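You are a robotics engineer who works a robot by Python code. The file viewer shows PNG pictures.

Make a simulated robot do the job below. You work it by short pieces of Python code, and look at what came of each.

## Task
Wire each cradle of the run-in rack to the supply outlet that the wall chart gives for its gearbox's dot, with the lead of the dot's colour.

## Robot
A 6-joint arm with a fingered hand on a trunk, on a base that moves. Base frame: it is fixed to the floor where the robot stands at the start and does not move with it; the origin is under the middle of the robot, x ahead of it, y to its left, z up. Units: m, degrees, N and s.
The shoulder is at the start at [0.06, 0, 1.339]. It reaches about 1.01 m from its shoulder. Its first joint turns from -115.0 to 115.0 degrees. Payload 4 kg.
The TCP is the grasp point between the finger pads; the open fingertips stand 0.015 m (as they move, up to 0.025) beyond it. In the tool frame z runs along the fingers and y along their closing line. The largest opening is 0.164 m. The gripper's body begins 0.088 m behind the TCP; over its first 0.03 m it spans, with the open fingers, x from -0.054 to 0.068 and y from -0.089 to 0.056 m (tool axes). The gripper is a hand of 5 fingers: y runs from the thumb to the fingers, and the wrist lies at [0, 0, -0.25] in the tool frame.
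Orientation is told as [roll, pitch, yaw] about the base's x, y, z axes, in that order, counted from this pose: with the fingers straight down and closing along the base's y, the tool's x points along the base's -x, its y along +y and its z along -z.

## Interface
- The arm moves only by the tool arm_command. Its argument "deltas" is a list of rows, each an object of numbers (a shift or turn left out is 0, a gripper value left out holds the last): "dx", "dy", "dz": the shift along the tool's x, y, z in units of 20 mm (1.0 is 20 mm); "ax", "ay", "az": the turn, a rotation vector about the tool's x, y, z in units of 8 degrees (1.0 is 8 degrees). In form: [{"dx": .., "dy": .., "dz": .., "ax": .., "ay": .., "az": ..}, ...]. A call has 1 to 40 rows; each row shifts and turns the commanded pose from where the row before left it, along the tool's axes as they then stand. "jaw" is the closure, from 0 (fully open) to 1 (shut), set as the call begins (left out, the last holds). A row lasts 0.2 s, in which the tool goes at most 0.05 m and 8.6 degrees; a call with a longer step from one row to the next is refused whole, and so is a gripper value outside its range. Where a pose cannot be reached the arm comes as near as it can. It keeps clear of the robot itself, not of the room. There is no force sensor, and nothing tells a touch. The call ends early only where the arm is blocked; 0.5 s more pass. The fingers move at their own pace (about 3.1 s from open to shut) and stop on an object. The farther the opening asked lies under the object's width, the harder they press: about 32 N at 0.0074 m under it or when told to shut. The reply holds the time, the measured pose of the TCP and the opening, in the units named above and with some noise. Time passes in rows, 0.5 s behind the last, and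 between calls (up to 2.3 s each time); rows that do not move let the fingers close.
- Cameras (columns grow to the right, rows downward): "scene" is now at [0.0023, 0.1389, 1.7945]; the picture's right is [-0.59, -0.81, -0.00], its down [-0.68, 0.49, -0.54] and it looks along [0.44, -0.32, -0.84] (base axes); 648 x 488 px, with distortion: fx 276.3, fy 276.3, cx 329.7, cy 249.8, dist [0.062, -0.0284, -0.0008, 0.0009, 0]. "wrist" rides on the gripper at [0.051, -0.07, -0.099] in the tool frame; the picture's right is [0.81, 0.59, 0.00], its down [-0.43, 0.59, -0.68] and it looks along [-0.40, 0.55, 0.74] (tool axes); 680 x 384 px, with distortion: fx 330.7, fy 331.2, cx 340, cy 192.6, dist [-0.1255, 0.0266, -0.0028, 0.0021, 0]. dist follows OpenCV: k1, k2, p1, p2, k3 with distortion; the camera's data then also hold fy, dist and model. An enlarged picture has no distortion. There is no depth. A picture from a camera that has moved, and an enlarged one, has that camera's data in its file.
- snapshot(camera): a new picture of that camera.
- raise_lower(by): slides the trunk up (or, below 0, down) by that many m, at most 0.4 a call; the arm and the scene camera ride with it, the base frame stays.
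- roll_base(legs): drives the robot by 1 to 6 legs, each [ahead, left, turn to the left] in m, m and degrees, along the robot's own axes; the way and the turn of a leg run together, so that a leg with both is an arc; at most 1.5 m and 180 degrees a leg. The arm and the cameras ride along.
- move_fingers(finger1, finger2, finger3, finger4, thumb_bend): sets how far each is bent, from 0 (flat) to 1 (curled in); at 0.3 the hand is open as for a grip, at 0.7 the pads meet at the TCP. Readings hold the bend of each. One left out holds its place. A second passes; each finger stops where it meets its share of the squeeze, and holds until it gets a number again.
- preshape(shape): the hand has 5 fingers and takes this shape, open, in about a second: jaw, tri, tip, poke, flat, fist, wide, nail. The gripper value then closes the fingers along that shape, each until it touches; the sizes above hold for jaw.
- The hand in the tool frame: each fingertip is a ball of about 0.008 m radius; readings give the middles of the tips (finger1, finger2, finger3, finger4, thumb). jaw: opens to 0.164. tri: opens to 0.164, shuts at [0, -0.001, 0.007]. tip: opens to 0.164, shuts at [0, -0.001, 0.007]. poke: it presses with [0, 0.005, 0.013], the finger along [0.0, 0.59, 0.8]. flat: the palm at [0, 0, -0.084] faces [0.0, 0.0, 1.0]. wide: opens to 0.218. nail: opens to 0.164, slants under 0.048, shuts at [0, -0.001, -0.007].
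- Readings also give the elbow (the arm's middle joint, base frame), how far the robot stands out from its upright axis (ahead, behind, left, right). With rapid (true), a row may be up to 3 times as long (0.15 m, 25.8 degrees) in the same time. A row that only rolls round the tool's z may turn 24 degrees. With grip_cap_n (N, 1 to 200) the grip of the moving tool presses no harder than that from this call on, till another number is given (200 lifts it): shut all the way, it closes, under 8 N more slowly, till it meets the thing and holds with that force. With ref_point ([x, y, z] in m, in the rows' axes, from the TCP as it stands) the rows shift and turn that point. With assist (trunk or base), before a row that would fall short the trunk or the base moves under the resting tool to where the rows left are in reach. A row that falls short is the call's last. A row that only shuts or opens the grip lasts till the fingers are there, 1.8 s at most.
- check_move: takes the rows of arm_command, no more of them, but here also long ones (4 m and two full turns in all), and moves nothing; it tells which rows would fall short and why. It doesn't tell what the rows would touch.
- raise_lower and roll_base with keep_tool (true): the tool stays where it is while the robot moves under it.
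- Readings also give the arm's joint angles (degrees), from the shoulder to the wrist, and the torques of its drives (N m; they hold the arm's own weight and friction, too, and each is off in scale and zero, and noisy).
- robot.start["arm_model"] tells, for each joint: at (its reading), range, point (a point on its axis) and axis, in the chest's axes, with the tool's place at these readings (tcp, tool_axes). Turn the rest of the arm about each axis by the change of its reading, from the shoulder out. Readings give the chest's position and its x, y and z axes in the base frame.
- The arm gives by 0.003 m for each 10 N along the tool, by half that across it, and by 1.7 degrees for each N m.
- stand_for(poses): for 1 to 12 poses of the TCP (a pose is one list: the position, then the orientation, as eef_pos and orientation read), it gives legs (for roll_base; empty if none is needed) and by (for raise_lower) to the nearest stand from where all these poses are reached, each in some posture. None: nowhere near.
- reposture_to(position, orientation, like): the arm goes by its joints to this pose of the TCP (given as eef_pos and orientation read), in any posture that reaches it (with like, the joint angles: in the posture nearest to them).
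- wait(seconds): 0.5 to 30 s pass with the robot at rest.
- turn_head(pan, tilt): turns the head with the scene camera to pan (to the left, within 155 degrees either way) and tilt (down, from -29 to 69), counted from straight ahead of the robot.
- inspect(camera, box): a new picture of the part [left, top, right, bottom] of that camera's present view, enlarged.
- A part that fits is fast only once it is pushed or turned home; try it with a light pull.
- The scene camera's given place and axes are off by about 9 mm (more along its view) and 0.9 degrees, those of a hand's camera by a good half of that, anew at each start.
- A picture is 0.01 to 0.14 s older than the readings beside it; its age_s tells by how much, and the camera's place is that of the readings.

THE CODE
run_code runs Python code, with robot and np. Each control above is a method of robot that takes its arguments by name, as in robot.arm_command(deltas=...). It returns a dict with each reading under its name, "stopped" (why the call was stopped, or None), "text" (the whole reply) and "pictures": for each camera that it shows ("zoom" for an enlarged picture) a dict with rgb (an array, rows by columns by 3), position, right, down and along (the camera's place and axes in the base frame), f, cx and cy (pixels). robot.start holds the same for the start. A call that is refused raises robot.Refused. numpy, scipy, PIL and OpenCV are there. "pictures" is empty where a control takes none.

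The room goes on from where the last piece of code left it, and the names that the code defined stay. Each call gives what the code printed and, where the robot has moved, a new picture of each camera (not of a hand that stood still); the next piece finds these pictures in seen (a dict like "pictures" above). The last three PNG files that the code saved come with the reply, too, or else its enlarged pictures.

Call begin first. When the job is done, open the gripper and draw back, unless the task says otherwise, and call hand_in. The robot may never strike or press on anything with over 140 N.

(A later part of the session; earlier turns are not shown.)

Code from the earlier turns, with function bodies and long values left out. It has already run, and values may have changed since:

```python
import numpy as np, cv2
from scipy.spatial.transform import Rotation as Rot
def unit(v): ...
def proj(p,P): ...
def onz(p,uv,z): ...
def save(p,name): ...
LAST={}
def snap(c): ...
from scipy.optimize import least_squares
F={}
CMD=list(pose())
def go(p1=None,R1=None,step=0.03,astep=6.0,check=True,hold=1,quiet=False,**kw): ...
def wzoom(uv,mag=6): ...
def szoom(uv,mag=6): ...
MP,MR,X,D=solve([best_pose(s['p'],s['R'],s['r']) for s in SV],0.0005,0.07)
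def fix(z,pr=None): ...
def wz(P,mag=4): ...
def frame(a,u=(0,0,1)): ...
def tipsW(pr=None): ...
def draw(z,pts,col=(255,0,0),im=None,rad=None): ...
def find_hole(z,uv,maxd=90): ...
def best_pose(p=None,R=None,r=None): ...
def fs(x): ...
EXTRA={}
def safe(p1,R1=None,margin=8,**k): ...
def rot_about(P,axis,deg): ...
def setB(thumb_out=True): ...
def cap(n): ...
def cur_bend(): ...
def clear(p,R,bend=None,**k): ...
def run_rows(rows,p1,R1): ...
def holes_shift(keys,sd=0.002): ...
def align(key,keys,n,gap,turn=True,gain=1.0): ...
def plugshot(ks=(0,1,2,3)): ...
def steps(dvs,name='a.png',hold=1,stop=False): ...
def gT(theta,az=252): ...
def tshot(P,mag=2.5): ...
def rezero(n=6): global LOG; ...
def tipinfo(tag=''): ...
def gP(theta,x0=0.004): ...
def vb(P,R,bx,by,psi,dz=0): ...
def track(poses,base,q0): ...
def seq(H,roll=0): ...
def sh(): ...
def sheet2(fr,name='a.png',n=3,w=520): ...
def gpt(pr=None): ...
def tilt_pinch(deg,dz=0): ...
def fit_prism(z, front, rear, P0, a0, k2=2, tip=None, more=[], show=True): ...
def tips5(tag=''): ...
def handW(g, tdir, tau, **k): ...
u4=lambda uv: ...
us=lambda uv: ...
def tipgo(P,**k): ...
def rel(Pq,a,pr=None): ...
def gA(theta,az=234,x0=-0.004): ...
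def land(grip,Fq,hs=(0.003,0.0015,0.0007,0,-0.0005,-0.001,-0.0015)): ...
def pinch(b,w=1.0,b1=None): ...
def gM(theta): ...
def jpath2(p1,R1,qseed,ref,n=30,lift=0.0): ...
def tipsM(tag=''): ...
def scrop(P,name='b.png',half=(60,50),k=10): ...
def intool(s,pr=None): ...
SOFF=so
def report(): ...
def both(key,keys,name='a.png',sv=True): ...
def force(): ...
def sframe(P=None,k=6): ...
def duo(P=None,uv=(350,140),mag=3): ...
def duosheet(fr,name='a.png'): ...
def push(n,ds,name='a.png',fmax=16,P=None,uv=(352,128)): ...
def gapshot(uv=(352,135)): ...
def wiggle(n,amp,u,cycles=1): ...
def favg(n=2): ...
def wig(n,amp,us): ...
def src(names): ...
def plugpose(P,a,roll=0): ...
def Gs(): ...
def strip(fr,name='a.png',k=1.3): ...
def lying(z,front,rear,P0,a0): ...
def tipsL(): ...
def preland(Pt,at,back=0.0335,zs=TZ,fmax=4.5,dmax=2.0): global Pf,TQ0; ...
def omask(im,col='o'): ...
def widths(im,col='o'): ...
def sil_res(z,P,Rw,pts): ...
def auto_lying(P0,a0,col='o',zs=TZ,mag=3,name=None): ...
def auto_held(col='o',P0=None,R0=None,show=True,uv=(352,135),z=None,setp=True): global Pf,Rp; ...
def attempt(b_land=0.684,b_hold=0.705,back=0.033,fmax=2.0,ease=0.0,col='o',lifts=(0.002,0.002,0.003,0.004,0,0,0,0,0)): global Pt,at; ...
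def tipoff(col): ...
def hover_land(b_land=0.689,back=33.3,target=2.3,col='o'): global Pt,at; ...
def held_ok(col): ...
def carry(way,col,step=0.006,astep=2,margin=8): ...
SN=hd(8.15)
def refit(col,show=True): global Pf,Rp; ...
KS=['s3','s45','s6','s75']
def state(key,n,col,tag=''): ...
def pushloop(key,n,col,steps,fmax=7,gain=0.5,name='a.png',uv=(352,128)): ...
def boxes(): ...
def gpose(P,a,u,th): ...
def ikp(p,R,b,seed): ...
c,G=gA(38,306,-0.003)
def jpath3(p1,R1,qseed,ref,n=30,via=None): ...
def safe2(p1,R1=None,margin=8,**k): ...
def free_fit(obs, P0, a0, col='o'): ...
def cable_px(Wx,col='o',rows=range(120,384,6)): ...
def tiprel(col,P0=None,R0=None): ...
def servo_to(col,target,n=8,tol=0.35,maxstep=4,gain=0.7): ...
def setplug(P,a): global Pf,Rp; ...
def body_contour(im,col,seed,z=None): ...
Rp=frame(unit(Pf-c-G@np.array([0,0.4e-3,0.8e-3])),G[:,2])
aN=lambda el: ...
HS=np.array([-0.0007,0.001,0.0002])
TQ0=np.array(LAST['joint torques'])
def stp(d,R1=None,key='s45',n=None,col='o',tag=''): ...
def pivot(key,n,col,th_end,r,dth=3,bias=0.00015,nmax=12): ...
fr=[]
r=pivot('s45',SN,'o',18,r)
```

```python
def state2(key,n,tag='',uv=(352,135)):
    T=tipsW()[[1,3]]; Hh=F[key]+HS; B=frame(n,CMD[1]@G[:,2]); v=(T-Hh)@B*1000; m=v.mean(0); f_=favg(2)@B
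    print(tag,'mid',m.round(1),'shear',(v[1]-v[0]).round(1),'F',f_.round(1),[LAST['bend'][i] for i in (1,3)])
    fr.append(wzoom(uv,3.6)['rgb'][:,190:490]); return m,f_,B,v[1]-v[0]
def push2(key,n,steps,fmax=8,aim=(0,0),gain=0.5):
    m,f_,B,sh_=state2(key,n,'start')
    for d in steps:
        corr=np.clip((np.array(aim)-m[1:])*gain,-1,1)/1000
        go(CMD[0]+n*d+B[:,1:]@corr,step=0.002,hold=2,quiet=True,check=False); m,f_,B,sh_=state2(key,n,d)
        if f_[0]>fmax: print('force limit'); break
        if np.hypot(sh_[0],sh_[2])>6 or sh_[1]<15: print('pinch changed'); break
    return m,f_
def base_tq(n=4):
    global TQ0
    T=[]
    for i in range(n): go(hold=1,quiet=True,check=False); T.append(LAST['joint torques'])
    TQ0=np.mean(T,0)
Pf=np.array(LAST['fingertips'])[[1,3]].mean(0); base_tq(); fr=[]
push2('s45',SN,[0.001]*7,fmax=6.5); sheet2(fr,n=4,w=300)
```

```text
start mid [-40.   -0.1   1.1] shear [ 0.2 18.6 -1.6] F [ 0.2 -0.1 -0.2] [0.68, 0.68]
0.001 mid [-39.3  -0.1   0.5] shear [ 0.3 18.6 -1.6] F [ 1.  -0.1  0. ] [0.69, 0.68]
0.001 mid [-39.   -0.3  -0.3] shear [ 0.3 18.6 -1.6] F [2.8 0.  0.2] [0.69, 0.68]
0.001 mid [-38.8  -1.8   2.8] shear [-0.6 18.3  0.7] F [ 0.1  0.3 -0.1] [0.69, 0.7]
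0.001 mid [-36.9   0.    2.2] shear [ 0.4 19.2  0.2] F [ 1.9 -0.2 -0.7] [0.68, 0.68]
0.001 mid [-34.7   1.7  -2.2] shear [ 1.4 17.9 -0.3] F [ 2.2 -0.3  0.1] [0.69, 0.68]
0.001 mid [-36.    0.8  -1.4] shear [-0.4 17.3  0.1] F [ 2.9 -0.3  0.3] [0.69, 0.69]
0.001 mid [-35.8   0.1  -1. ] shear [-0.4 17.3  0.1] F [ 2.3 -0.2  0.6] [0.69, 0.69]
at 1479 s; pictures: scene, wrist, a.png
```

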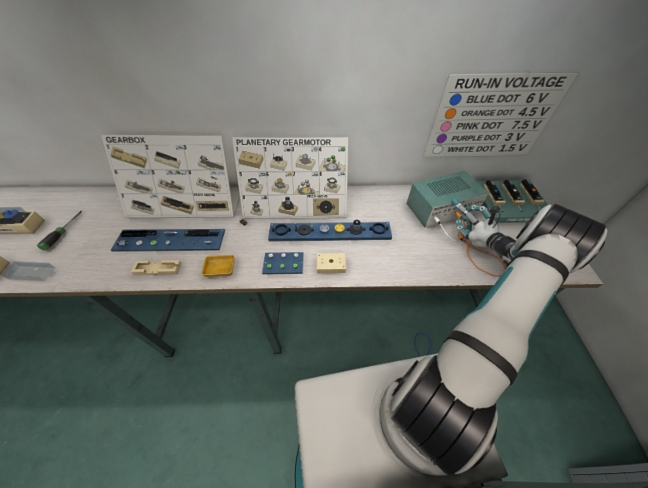

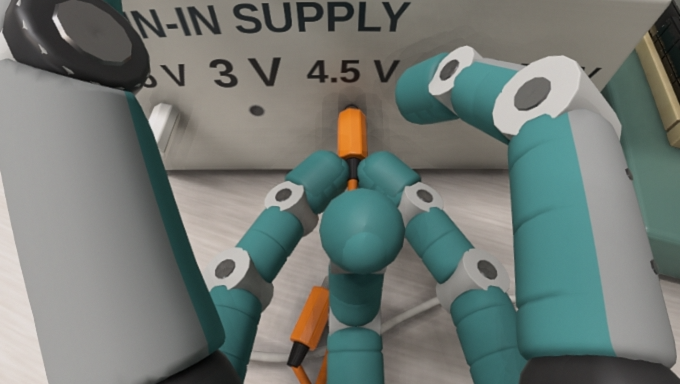

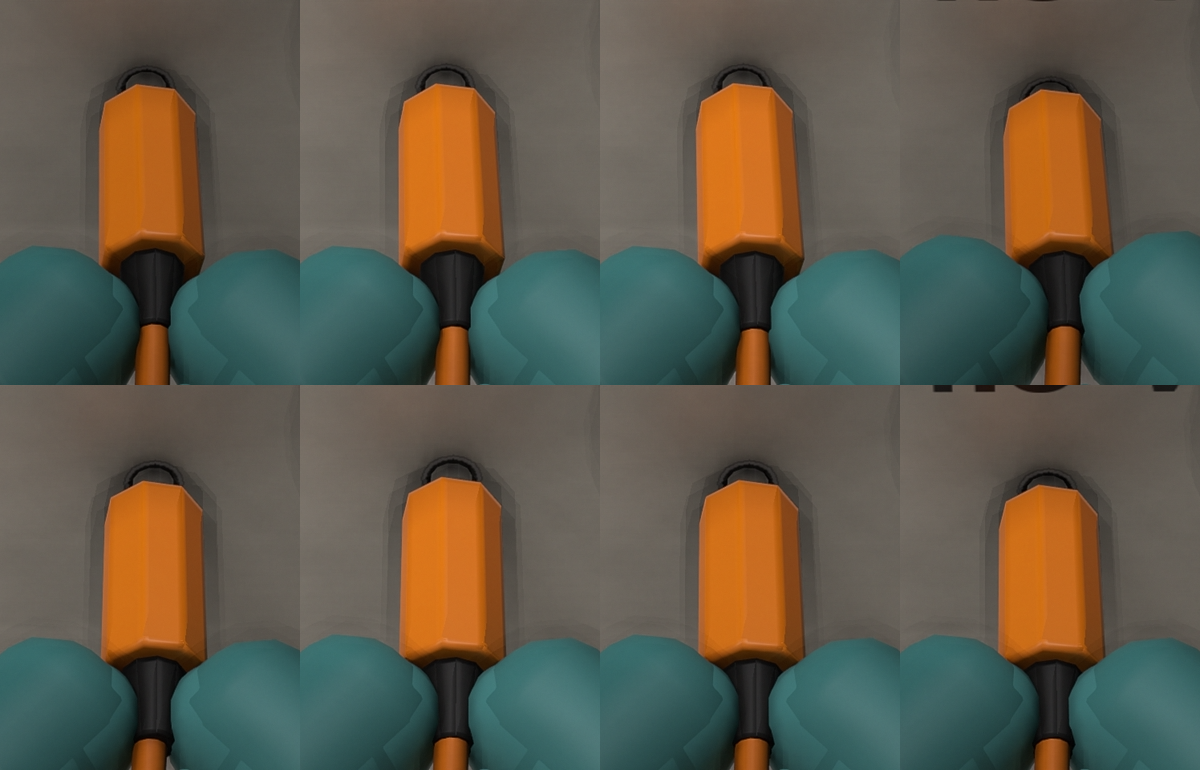

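```python
fr=[]
push2('s45',SN,[0.001]*7,fmax=7.5,gain=0.4); sheet2(fr,n=4,w=300)
save(cv2.resize(sframe(F['s45']-SN*0.018),None,fx=2,fy=2),'b.png')
```

```text
start mid [-36.   -0.3  -0.9] shear [-0.4 17.3  0.1] F [3.3 0.  0.4] [0.69, 0.69]
0.001 mid [-35.7  -0.1  -0.3] shear [-0.4 17.3  0.1] F [ 4.4 -0.5  0.1] [0.69, 0.69]
0.001 mid [-35.3   0.4  -0.2] shear [-0.4 17.3  0.1] F [ 5.3 -0.4  0.7] [0.69, 0.69]
0.001 mid [-34.7   0.3  -0.4] shear [-0.4 17.3  0.1] F [ 5.5 -0.1  0.9] [0.69, 0.69]
0.001 mid [-33.8   0.1  -0.2] shear [-0.4 17.3  0.1] F [ 6.5 -0.3  0.5] [0.69, 0.69]
0.001 mid [-33.   -0.4  -0.5] shear [-0.3 17.3  0.1] F [ 7.8 -0.3  1. ] [0.69, 0.69]
force limit
at 1485 s; pictures: scene, wrist, a.png, b.png
```

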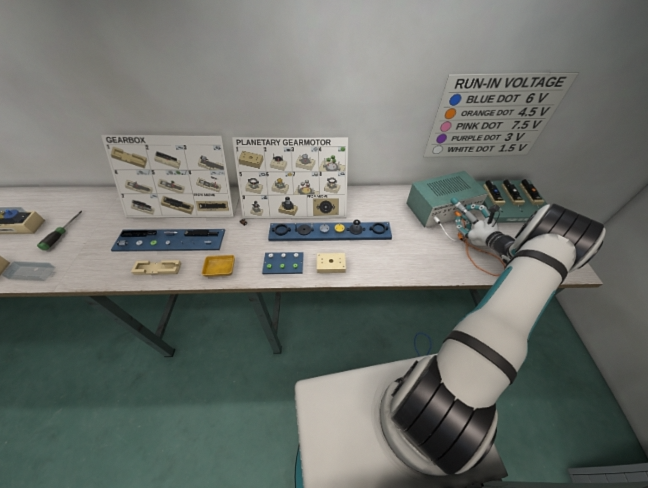

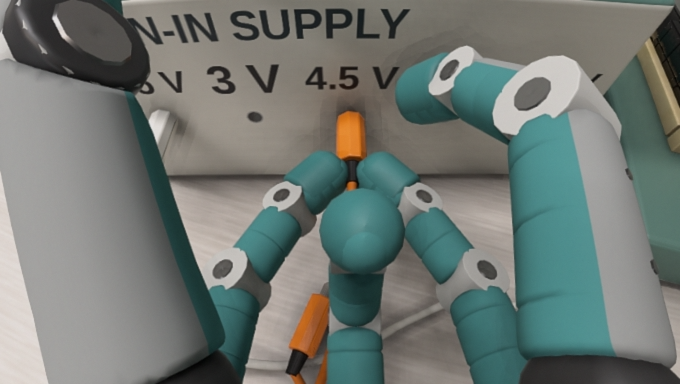

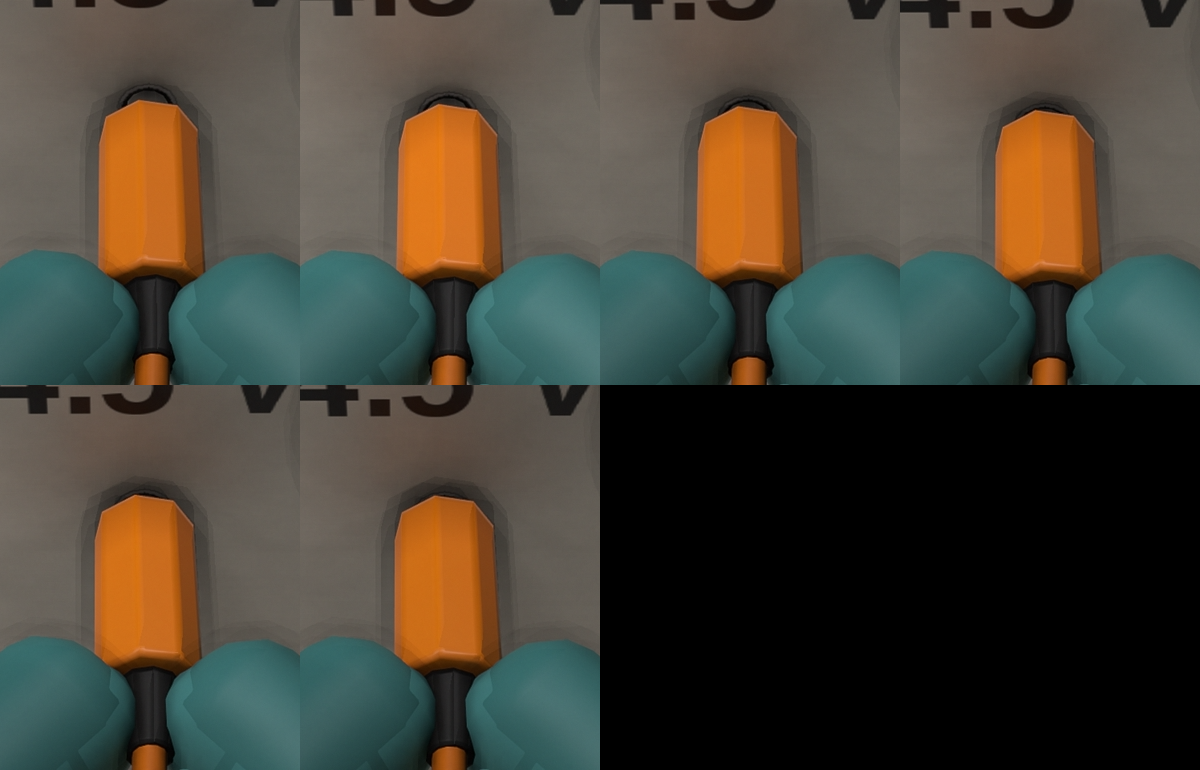

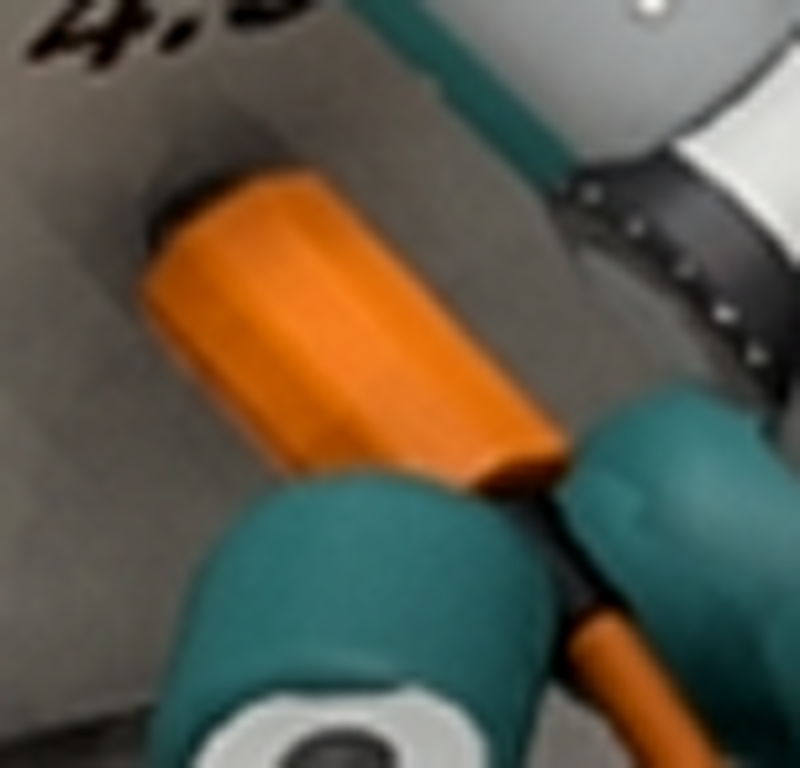

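```python
def hole_t(keys):
    pr=best_pose(); w=fix(snap('wrist'),pr); ob=[]
    for k in keys:
        z=fix(wzoom(proj(w,F[k]),6),pr); b=find_hole(z,proj(z,F[k]),70)
        if b: ob.append((z,b[1],F[k]))
    s=least_squares(lambda t:np.r_[np.concatenate([(proj(z,X+t)-uv)/0.7 for z,uv,X in ob]),(t-HS)/0.001],np.zeros(3),x_scale=0.001)
    return s.x,pr,len(ob)
def gapfit(key,refs,n,col,show=True):
    t,pr,nn=hole_t(refs); Hh=F[key]+t; w=fix(snap('wrist'),pr); z=fix(wzoom(proj(w,Hh-n*0.012),4),pr)
    pts,ce=body_contour(z['rgb'],col,proj(z,Hh-n*0.015)); d2=unit(proj(z,Hh)-proj(z,Hh-n*0.02)); s_=(pts-ce)@d2; pts=pts[s_>-25]
    B=frame(n,CMD[1]@G[:,2]); best=None
    def mk(x):
        Rw=B@Rot.from_rotvec([0,0,x[1]]).as_matrix()@Rot.from_rotvec([x[2],0,0]).as_matrix(); return Hh-Rw[:,0]*x[0]/1000+B[:,1]*x[3]/1000,Rw
    for r0 in (0,0.26,0.52):
        s=least_squares(lambda x:sil_res(z,*mk(x),pts)+0.2,[2,0,r0,0],x_scale=[1,.05,.1,1],loss='soft_l1')
        if best is None or s.cost<best.cost: best=s
    if show: print('   gap',best.x[0].round(2),'yaw',np.degrees(best.x[1]).round(1),'lat',best.x[3].round(2),'rms',np.sqrt(np.mean(best.fun**2)).round(2),'holes',nn,(t*1000).round(1))
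    return best.x[0]
def headhole(k):
    S=snap('scene'); s=szoom(proj(S,F[k]),6); b=find_hole(s,proj(s,F[k])+SOFF,30)
    if not b: return None
    X=onz(s,b[1],F[k][2]); return (X-F[k])*1000
gapfit('s45',['s3'],SN,'o'); print(headhole('s3'))
fr=[]; B=frame(SN)
for i in range(2):
    wig(SN,0.0018,[B[:,1],B[:,2]]); m,f_,_,_=state2('s45',SN,'wig'); gapfit('s45',['s3'],SN,'o')
    if f_[0]<7.5: push2('s45',SN,[0.001]*3,fmax=7.5,gain=0.3); gapfit('s45',['s3'],SN,'o')
    print('head',headhole('s3'))
sheet2(fr[-8:],n=4,w=300)
```

```text
gap 2.85 yaw -0.1 lat 0.08 rms 0.4 holes 1 [-1.2  0.6 -0.5]
None
wig mid [-32.4   0.2  -1.3] shear [ 2.1 17.9  0.1] F [ 5.1 -0.3  0.7] [0.69, 0.68]
   gap 1.44 yaw -0.1 lat 0.12 rms 0.39 holes 1 [-1.   1.1 -0. ]
start mid [-31.9   0.3  -1.1] shear [ 2.1 17.9  0.1] F [ 4.7 -0.3  0.9] [0.69, 0.68]
0.001 mid [-31.4   0.2  -0.9] shear [ 2.1 17.9  0.1] F [ 6.3 -0.8  0.9] [0.69, 0.68]
0.001 mid [-31.   -0.1  -0.5] shear [ 2.1 17.9  0.1] F [ 6.4 -0.9  1. ] [0.69, 0.68]
0.001 mid [-29.5  -0.5  -0.4] shear [ 2.1 17.9  0.1] F [ 7.  -1.2  0.5] [0.69, 0.68]
   gap -0.67 yaw 0.8 lat 0.1 rms 0.36 holes 1 [-1.   0.7 -0.2]
head None
wig mid [-28.4   1.3  -0. ] shear [ 1.4 17.1  1.4] F [ 5.5 -0.1  2.9] [0.69, 0.68]
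   gap -0.74 yaw -0.7 lat 0.12 rms 0.43 holes 1 [-1.1  1.2 -0.1]
start mid [-28.7   1.   -0.1] shear [ 1.4 17.1  1.4] F [5.7 0.2 2.8] [0.69, 0.68]
0.001 mid [-28.3   0.9  -0.1] shear [ 1.4 17.1  1.4] F [ 6.6 -1.   2.6] [0.69, 0.68]
0.001 mid [-28.2   0.7  -0.2] shear [ 1.4 17.1  1.4] F [ 8.8 -1.4  2.4] [0.69, 0.68]
force limit
   gap -0.73 yaw 0.1 lat 0.08 rms 0.37 holes 1 [-1.2  1.2 -0.1]
head None
at 1504 s; pictures: scene, wrist, a.png
```

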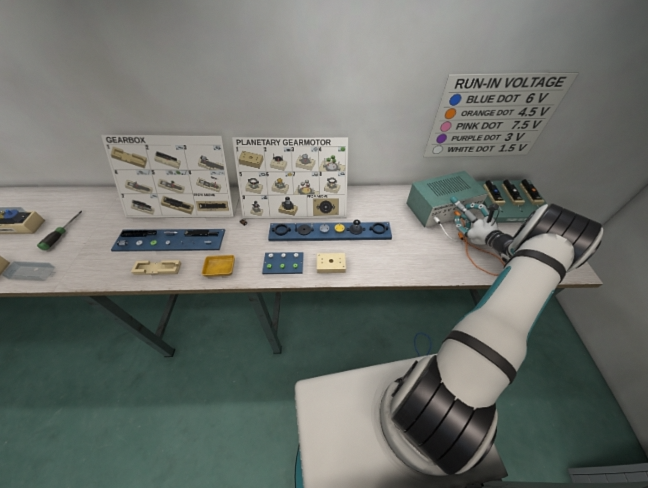

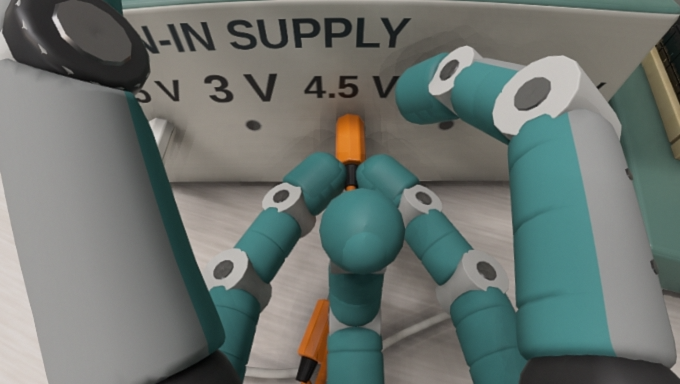

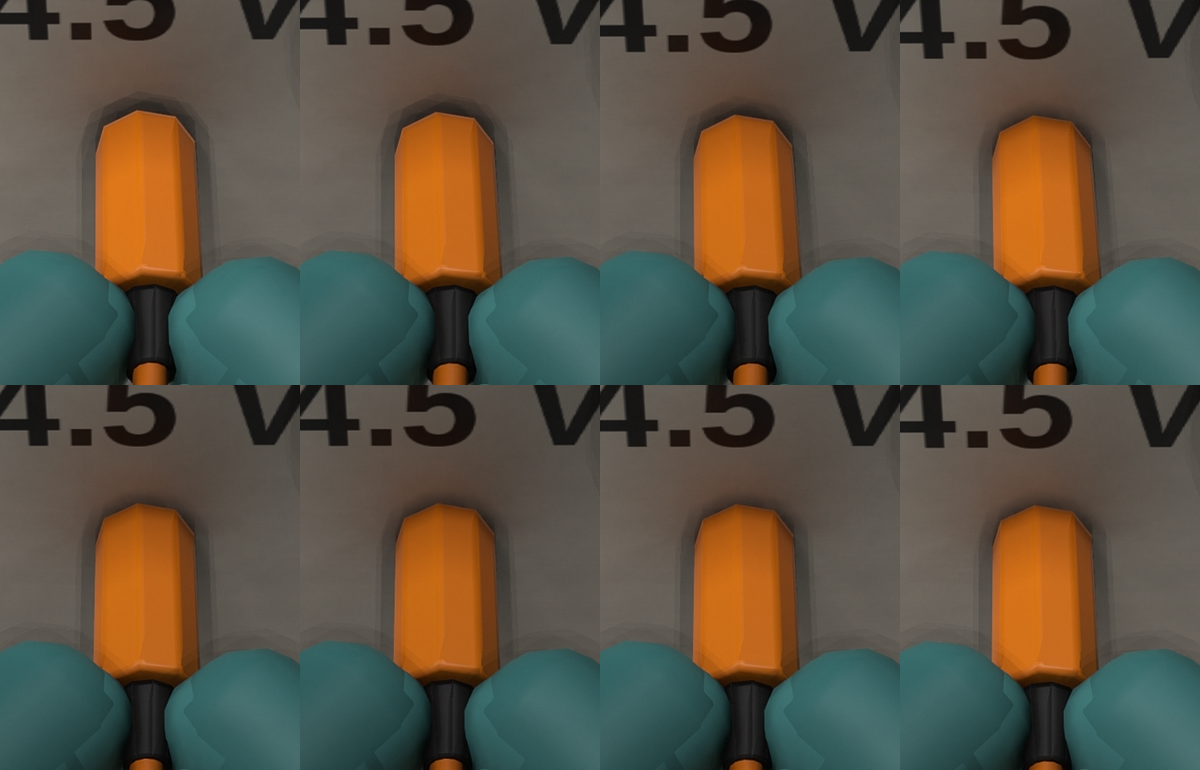

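```python
fr=[]
for d in (-0.002,-0.002,-0.002,-0.0015,-0.0015,-0.0015,-0.0015):
    go(CMD[0]+SN*d,step=0.002,hold=2,quiet=True,check=False); m,f_,_,_=state2('s45',SN,d); g=gapfit('s45',['s3'],SN,'o')
    if f_[0]<-4 or g>0: break
sheet2(fr[-8:],n=4,w=300)
```

```text
-0.002 mid [-29.8   0.7  -0.1] shear [ 1.4 17.1  1.4] F [ 5.6 -0.1  2.4] [0.69, 0.68]
   gap -0.61 yaw -0.1 lat -0.06 rms 0.4 holes 1 [-1.5  1.3 -0.4]
-0.002 mid [-30.5   0.1  -0.9] shear [ 1.7 19.2  1. ] F [2.9 0.3 2.7] [0.68, 0.67]
   gap -0.82 yaw -0.1 lat 0.01 rms 0.44 holes 1 [-1.6  1.1 -0.6]
-0.002 mid [-30.3   0.2  -0. ] shear [ 1.3 18.4  0.4] F [ 1.5 -0.5  0.6] [0.68, 0.67]
   gap -0.79 yaw 0.3 lat 0.01 rms 0.38 holes 1 [-0.5  1.   0.4]
-0.0015 mid [-30.3   0.3  -0.5] shear [ 2.1 19.1 -0.2] F [-0.6 -0.2  0.4] [0.69, 0.67]
   gap -0.78 yaw -0.2 lat 0.02 rms 0.42 holes 1 [-1.3  1.  -0.3]
-0.0015 mid [-32.1   0.4   0.4] shear [ 0.9 19.2  1. ] F [-1.2  0.4 -0.3] [0.69, 0.67]
   gap -0.83 yaw -0.2 lat 0.01 rms 0.42 holes 1 [-0.8  0.9  0.1]
-0.0015 mid [-33.4   0.3   1.9] shear [ 1.  18.9  1.7] F [-1.6 -0.1 -1.1] [0.69, 0.67]
   gap -0.72 yaw -0.5 lat -0.1 rms 0.5 holes 1 [-1.   1.3  0.1]
-0.0015 mid [-36.    1.    1.3] shear [ 1.7 18.3  2.1] F [-0.8  0.  -1.1] [0.69, 0.67]
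   gap -0.4 yaw -1.0 lat 0.15 rms 0.37 holes 1 [-1.3  1.8 -0. ]
at 1513 s; pictures: scene, wrist, a.png
```

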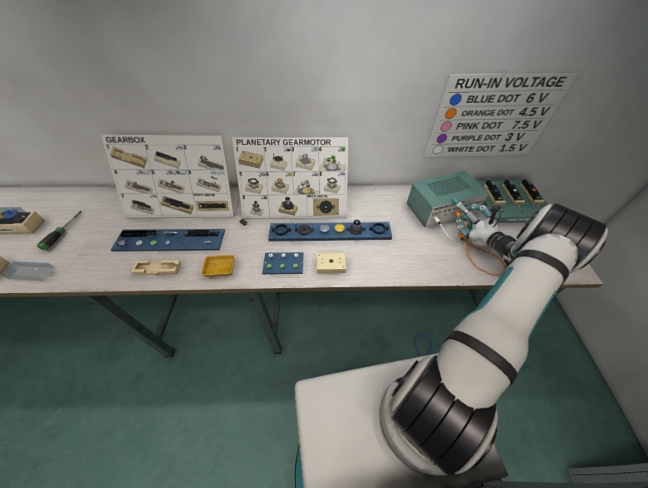

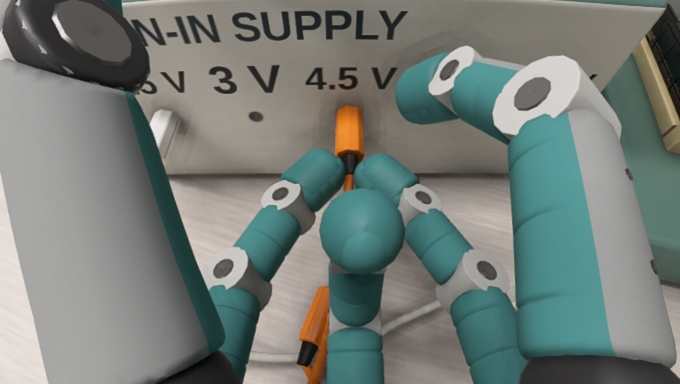

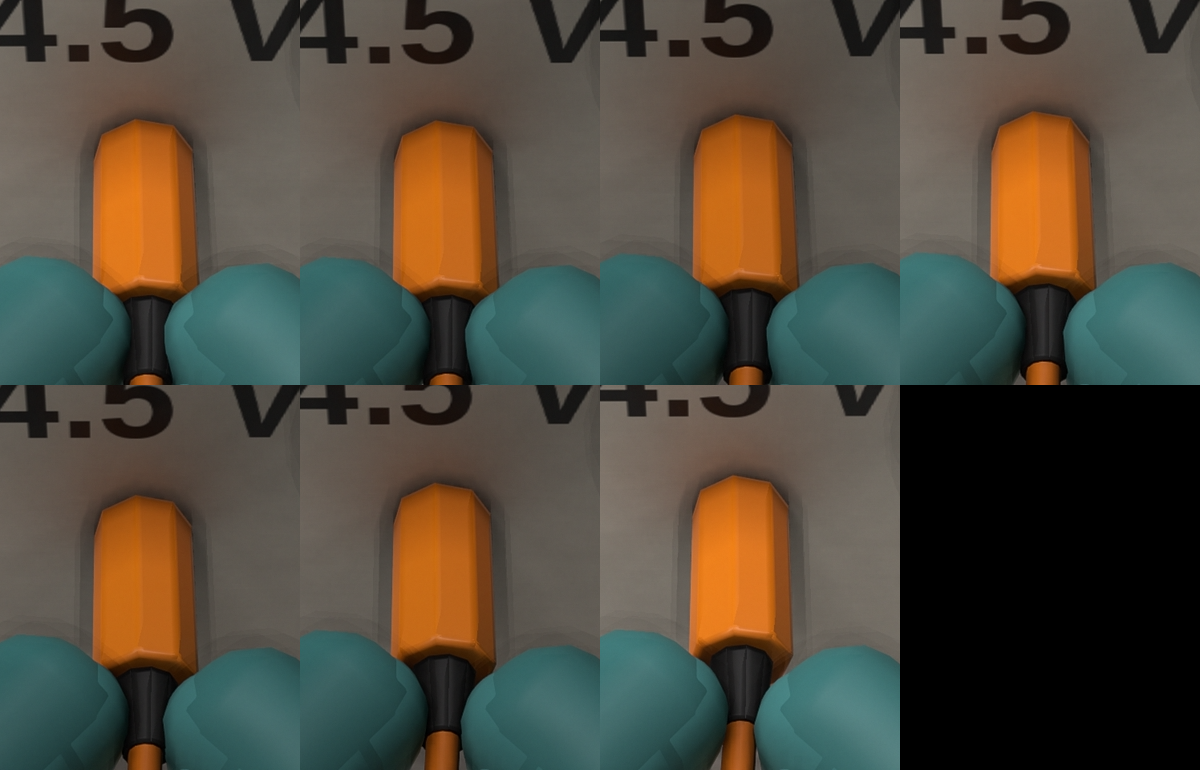

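```python
pinch(0.63); gapfit('s45',['s3'],SN,'o')
safe(CMD[0]-SN*0.006+[0,0,0.016],step=0.004,hold=1,quiet=True)
EXTRA['o_s']=(F['s45']-SN*0.003,F['s45']-SN*0.036,0.007)
safe(CMD[0]-SN*0.012+[0,0,0.018],step=0.005,hold=2,quiet=True,margin=3); go(hold=2,quiet=True)
p_,R_=rot_about(gpt(),frame(SN)[:,1],20); safe(p_+[0,0,0.005],R_,step=0.006,astep=3,hold=2,quiet=True); go(hold=2,quiet=True)
za=wz(F['s45']-SN*0.012,6); gapfit('s45',['s3','s6'],SN,'o')
safe(CMD[0]+(F['s15']-F['s45']),step=0.015,hold=2,quiet=True); go(hold=2,quiet=True); go(hold=2,quiet=True)
zb=wz(F['s15']-SN*0.012,6)
k_=np.radians(45*np.arange(8))
def ring(z,key,t):
    B=frame(SN); return draw(z,[F[key]+t+B[:,1]*0.0065*np.cos(a)+B[:,2]*0.0065*np.sin(a) for a in k_[:5]],(255,0,0))
t,_,nn=hole_t(['s3']); print(t,nn)
save(np.hstack([cv2.resize(za['rgb'][:,170:510],None,fx=2,fy=2,interpolation=cv2.INTER_CUBIC),cv2.resize(ring(zb,'s15',t)[:,170:510],None,fx=2,fy=2,interpolation=cv2.INTER_CUBIC)]),'a.png')
```

```text
gap -0.39 yaw -1.0 lat 0.17 rms 0.4 holes 1 [-1.3  1.7  0. ]
   gap -0.41 yaw -0.9 lat 0.04 rms 0.27 holes 1 [-1.3  1.1 -0.1]
Traceback (most recent call last):
  File "code238", line 13, in <module>
    t,_,nn=hole_t(['s3']); print(t,nn)
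           ~~~~~~^^^^^^^^
  File "code236", line 7, in hole_t
    s=least_squares(lambda t:np.r_[np.concatenate([(proj(z,X+t)-uv)/0.7 for z,uv,X in ob]),(t-HS)/0.001],np.zeros(3),x_scale=0.001)
  File "code236", line 7, in <lambda>
    s=least_squares(lambda t:np.r_[np.concatenate([(proj(z,X+t)-uv)/0.7 for z,uv,X in ob]),(t-HS)/0.001],np.zeros(3),x_scale=0.001)
                                   ~~~~~~~~~~~~~~^^^^^^^^^^^^^^^^^^^^^^^^^^^^^^^^^^^^^^^^^
ValueError: need at least one array to concatenate
at 1524 s; pictures: scene, wrist, 2974_zoom.png, 2982_zoom.png, 2984_zoom.png
```

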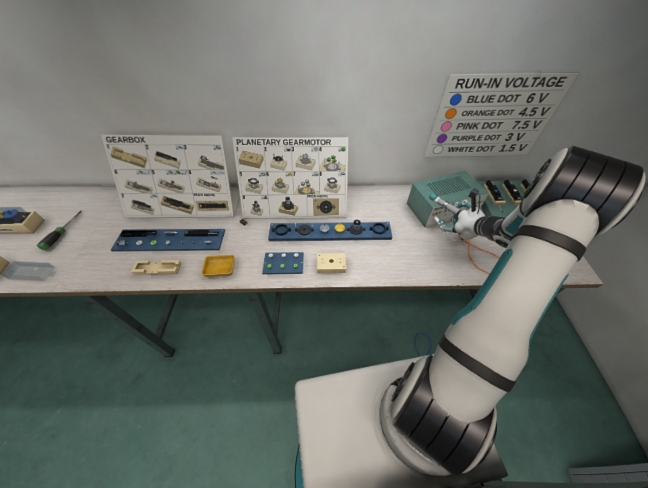

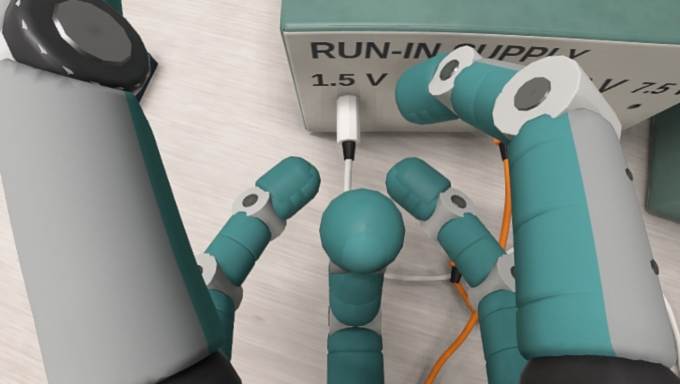

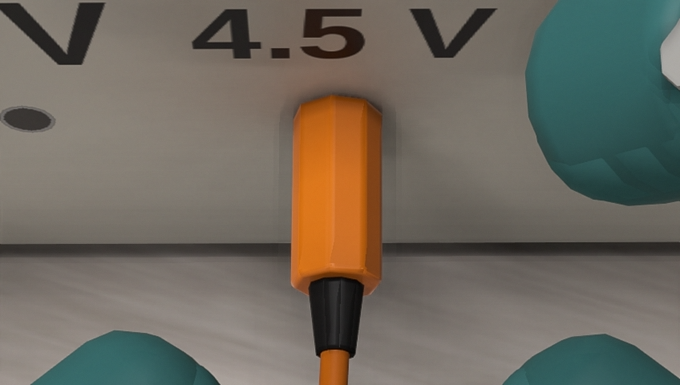

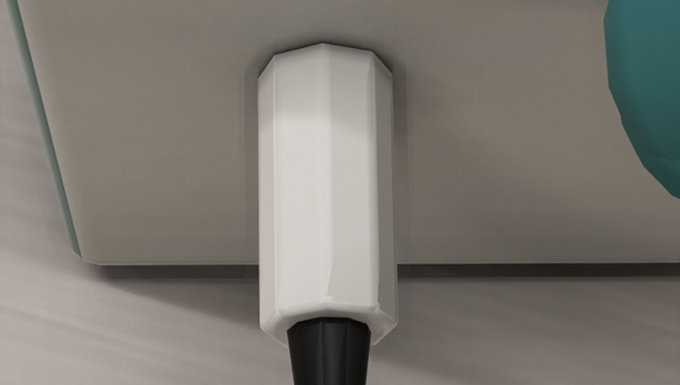

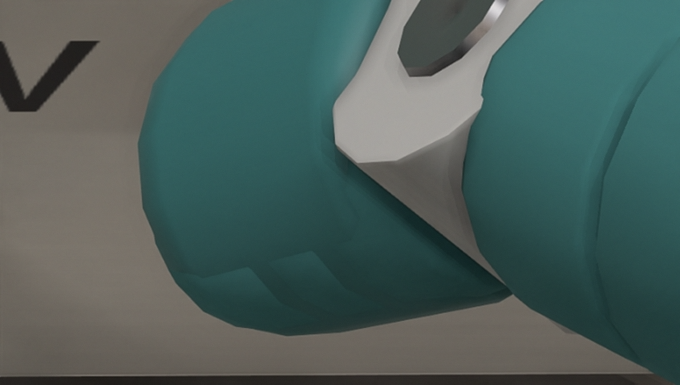

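```python
def topview(key,off=0.009,zc=1.085):
    R=gpose([0,0,0],SN,[0,0,1],60)[1]; cam=F[key]-SN*off; cam[2]=zc; p=cam-R@MP
    safe(p,R,step=0.02,astep=4,hold=2,quiet=True); go(hold=2,quiet=True); go(hold=2,quiet=True)
    z=wz(F[key]-SN*0.006,6); return cv2.resize(z['rgb'][92:292,240:440],None,fx=3.5,fy=3.5,interpolation=cv2.INTER_CUBIC)
safe(CMD[0]+[-0.01,0,0.06],step=0.02,hold=0,quiet=True)
save(np.hstack([topview('s15'),topview('s45')]),'a.png')
```

```text
at 1532 s; pictures: scene, wrist, a.png
```

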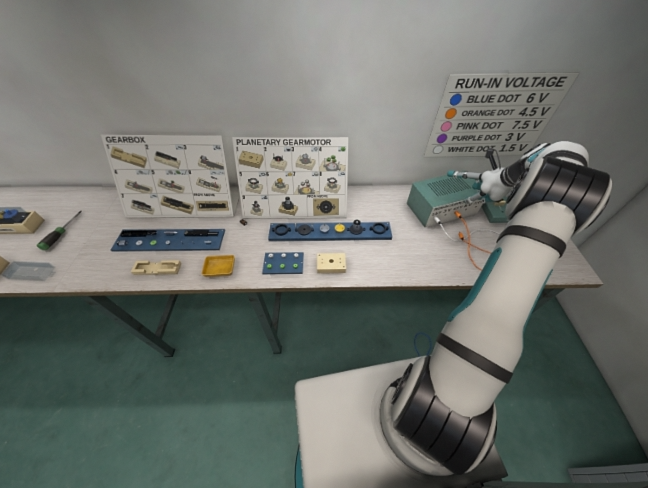

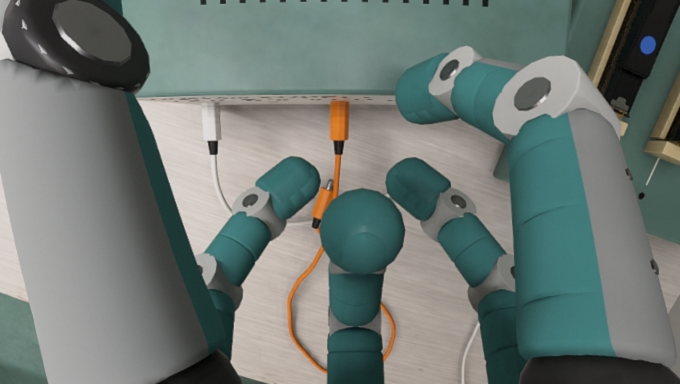

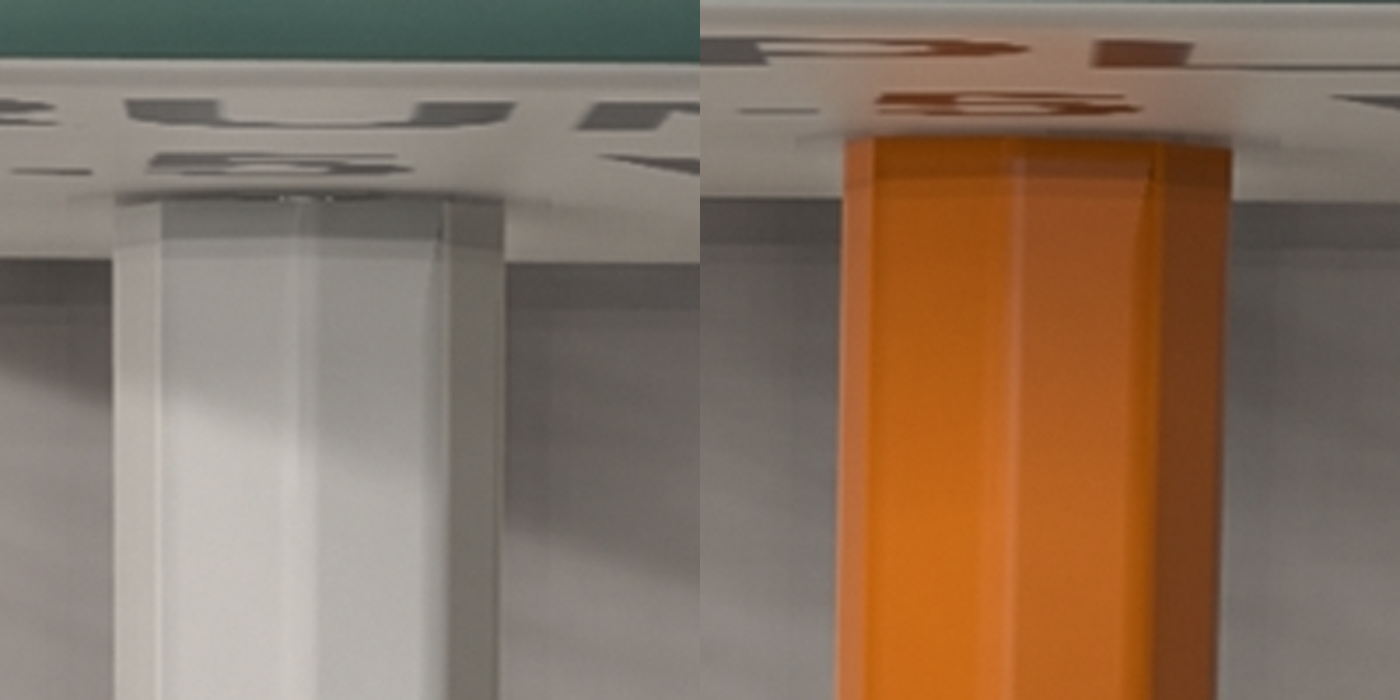

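```python
c,G=gA(20,306,-0.003)
pinch(0.665,0); EX0=dict(EXTRA); EXTRA.pop('w_s')
Pw=F['s15']-SN*0.0365
safe(*gpose(Pw-SN*0.03+[0,0,0.07],SN,[0,0,1],30),step=0.02,astep=4,hold=0,quiet=True)
safe(*gpose(Pw+[0,0,0.022]-SN*0.002,SN,[0,0,1],20),step=0.01,astep=3,hold=2,quiet=True); go(hold=2,quiet=True); go(hold=2,quiet=True)
print(clear(*CMD)); HS=np.array([-0.001,0.001,0]); fr=[]
T=tipsW()[[1,3]].mean(0); go(CMD[0]+(Pw+HS+[0,0,0.008]-T),step=0.003,hold=2,quiet=True); go(hold=2,quiet=True)
T=tipsW()[[1,3]].mean(0); go(CMD[0]+(Pw+HS-T),step=0.002,hold=2,quiet=True); go(hold=2,quiet=True)
Pf=c.copy(); base_tq(); state2('s15',SN)
z=wz(F['s15']-SN*0.02,3); save(cv2.resize(draw(z,[F['s15']+HS-SN*0.026,F['s15']+HS-SN*0.036]),None,fx=2,fy=2),'a.png')
```

```text
[(19.3, 'supply', 'f1.3.00'), (51.5, 'o_s', 'f2.1.75'), (56.2, 'bench', 'f3.1.00'), (56.2, 'table', 'f3.1.00')]
 mid [-36.1  -0.5   0. ] shear [-0.6 31.3  0.2] F [-0.  -0.4  0. ] [0.66, 0.65]
at 1545 s; pictures: scene, wrist, a.png
```

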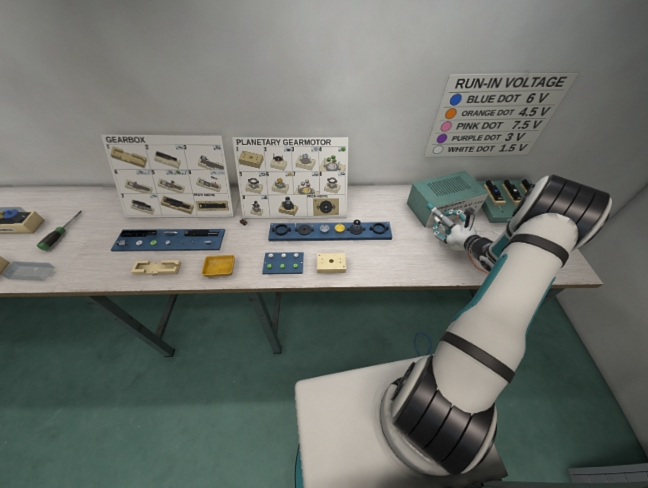

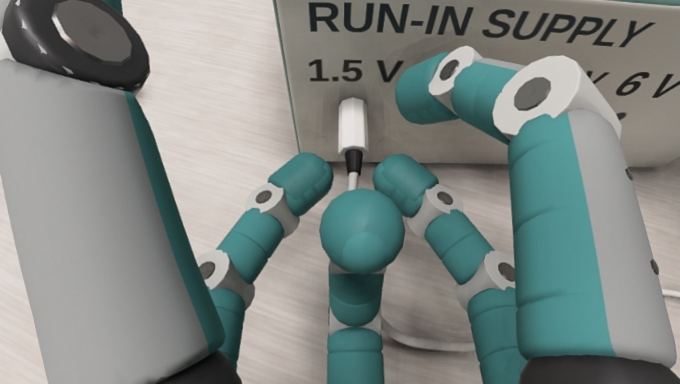

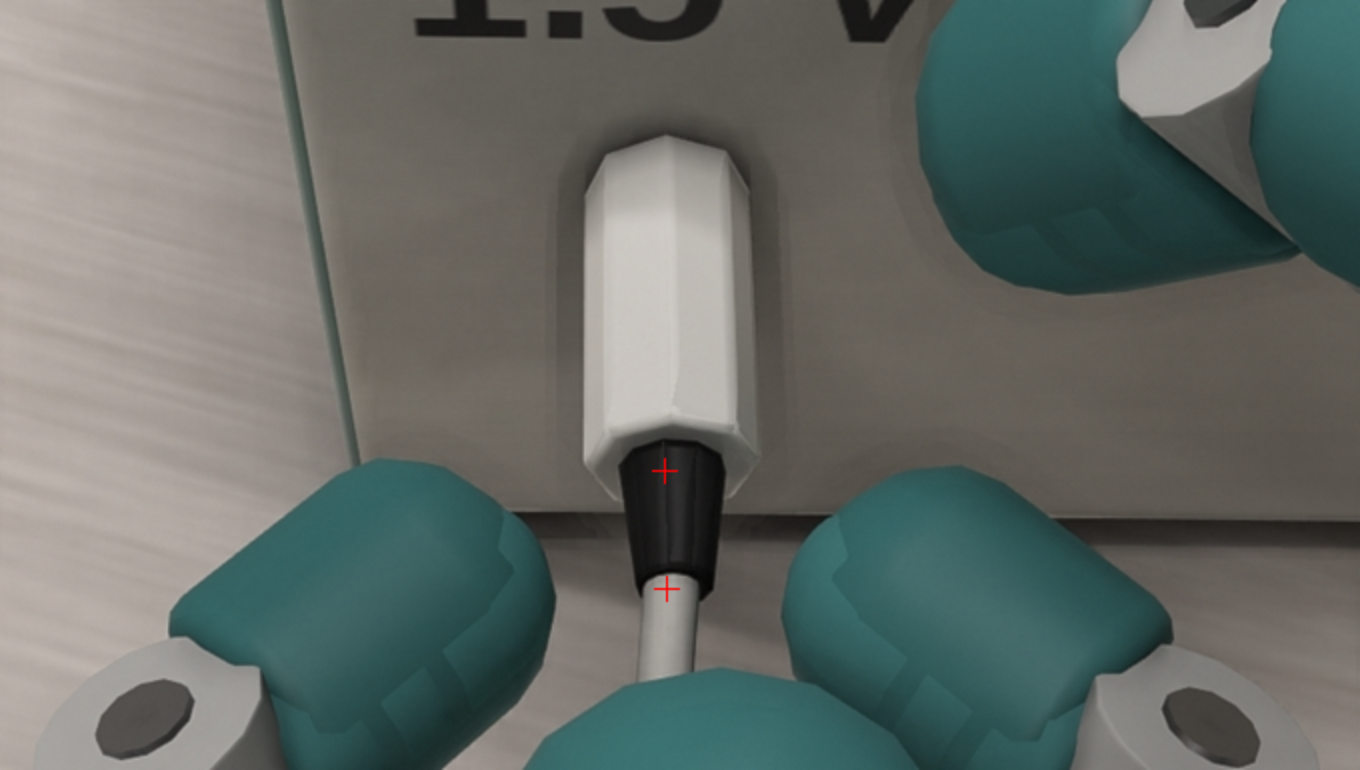

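```python
go(CMD[0]+SN*0.002+[0,0,-0.0005],step=0.002,hold=2,quiet=True,check=False)
pinch(0.685,0); pinch(0.702); fr=[]
m,f_=push2('s15',SN,[0.001]*12,fmax=8,aim=(-0.6,0),gain=0.3)
if f_[0]>6:
    B=frame(SN); wig(SN,0.0015,[B[:,1],B[:,2]]); push2('s15',SN,[0.001]*3,fmax=8,aim=(-0.6,0),gain=0.3)
sheet2(fr[-8:],n=4,w=300)
```

```text
start mid [-32.8  -0.1   0.5] shear [ 0.7 17.4 -0.6] F [ 1.5 -0.8  0.3] [0.69, 0.68]
0.001 mid [-31.7  -1.4  -0.4] shear [-1.  18.   0.4] F [ 3.1 -0.5  0.1] [0.69, 0.69]
0.001 mid [-31.4  -1.   -0.3] shear [-0.9 19.   2. ] F [ 3.8 -0.5  0.5] [0.69, 0.69]
0.001 mid [-31.4  -1.7  -1.4] shear [-2.  17.5 -0.1] F [4.2 0.1 1.5] [0.69, 0.69]
0.001 mid [-31.1  -0.7  -0.5] shear [-2.  17.5 -0.1] F [4.7 0.5 1.5] [0.69, 0.69]
0.001 mid [-30.5   0.8   0.1] shear [-1.9 16.2 -0.1] F [ 6.4 -0.   1.6] [0.68, 0.69]
0.001 mid [-29.2   0.2   0.2] shear [-1.9 16.2 -0.1] F [6.1 0.1 1.9] [0.68, 0.69]
0.001 mid [-28.9   0.2   0.1] shear [-1.6 18.6 -0.6] F [ 7.7 -1.5  1.1] [0.69, 0.69]
0.001 mid [-28.4  -0.2   0. ] shear [-1.6 18.6 -0.6] F [ 8.7 -0.9  0.7] [0.69, 0.69]
force limit
start mid [-27.7   0.3   0.2] shear [-1.2 18.9 -1.2] F [ 6.8 -0.3  1. ] [0.69, 0.68]
0.001 mid [-28.2   0.9   0.4] shear [ 1.4 18.9 -1.1] F [ 9.6 -1.3  0.5] [0.69, 0.68]
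force limit
at 1567 s; pictures: scene, wrist, a.png
```

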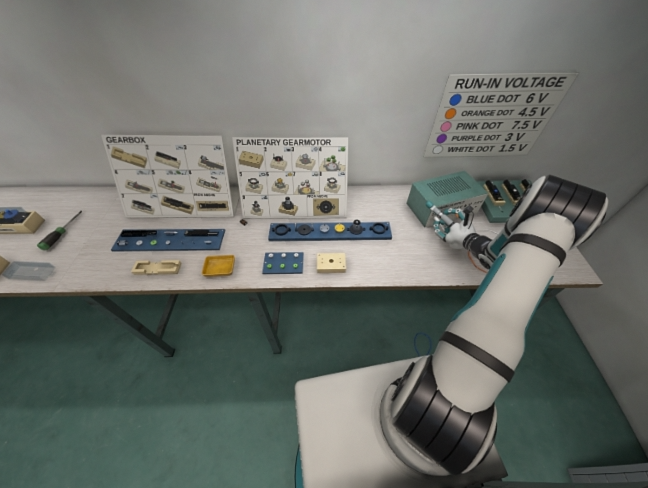

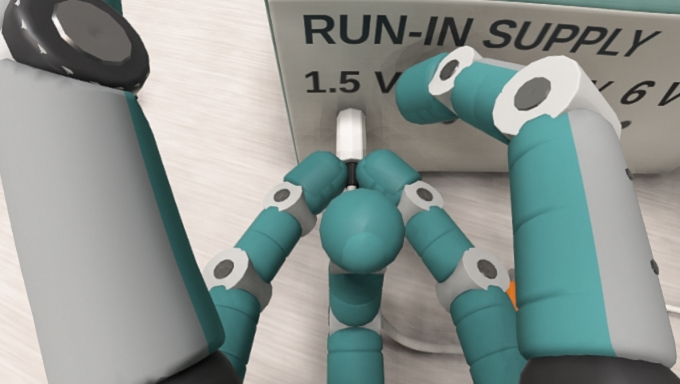

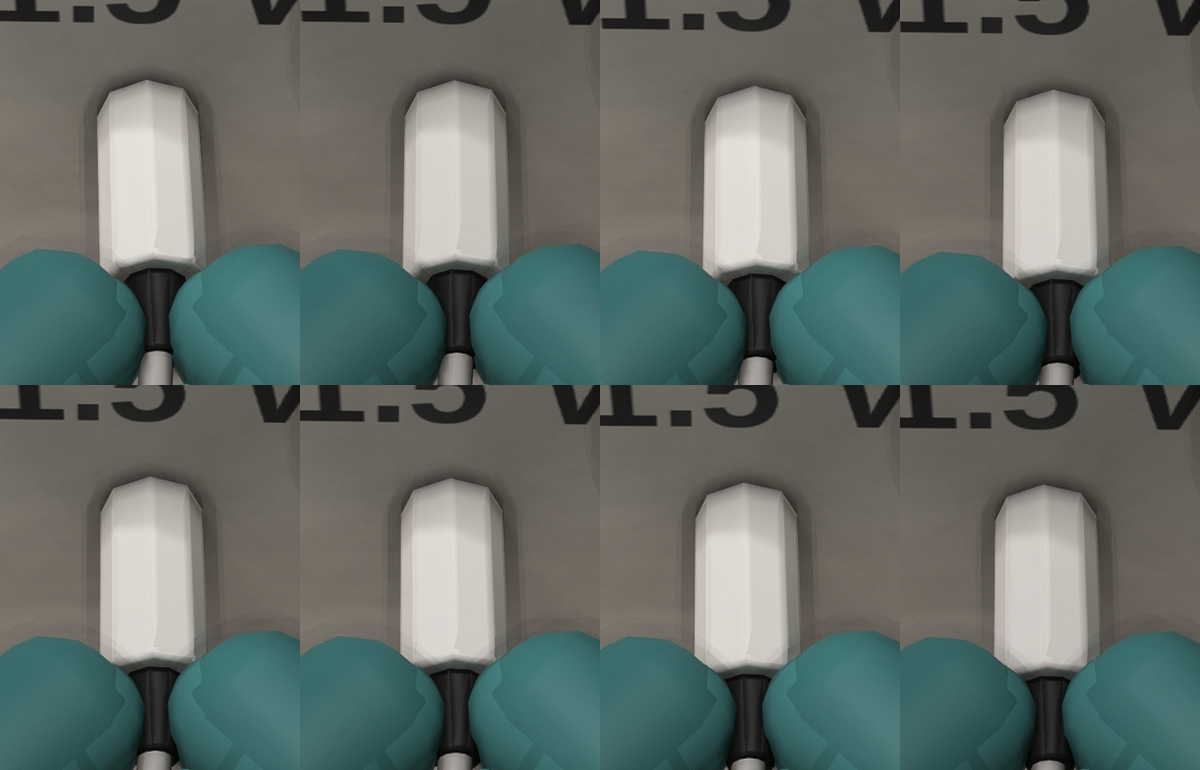

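```python
def let_go(key,n,fstop=2.0):
    for i in range(8):
        go(CMD[0]-n*0.0015,step=0.002,hold=1,quiet=True,check=False); f_=favg(2)@n; print(round(f_,1),end=' ')
        if f_<fstop: break
    pinch(0.65,0); go(CMD[0]-n*0.004,step=0.002,hold=1,quiet=True,check=False)
let_go('s15',SN)
safe(CMD[0]-SN*0.006+[0,0,0.02],step=0.004,hold=0,quiet=True); EXTRA.update(EX0)
go(CMD[0]+[-0.015,0,0.07],step=0.015,hold=0,quiet=True); pinch(0.63,0)
save(topview('s15'),'a.png')
print(holes_shift(['s3']))
```

```text
6.1 6.3 4.1 2.0 Traceback (most recent call last):
  File "code242", line 11, in <module>
    print(holes_shift(['s3']))
          ~~~~~~~~~~~^^^^^^^^
  File "code81", line 7, in holes_shift
    s=least_squares(lambda t:np.r_[np.concatenate([(proj(z,X+t)-uv)/0.7 for z,uv,X in ob]),t/sd],np.zeros(3),x_scale=0.001)
  File "code81", line 7, in <lambda>
    s=least_squares(lambda t:np.r_[np.concatenate([(proj(z,X+t)-uv)/0.7 for z,uv,X in ob]),t/sd],np.zeros(3),x_scale=0.001)
                                   ~~~~~~~~~~~~~~^^^^^^^^^^^^^^^^^^^^^^^^^^^^^^^^^^^^^^^^^
ValueError: need at least one array to concatenate
at 1581 s; pictures: scene, wrist, a.png
```

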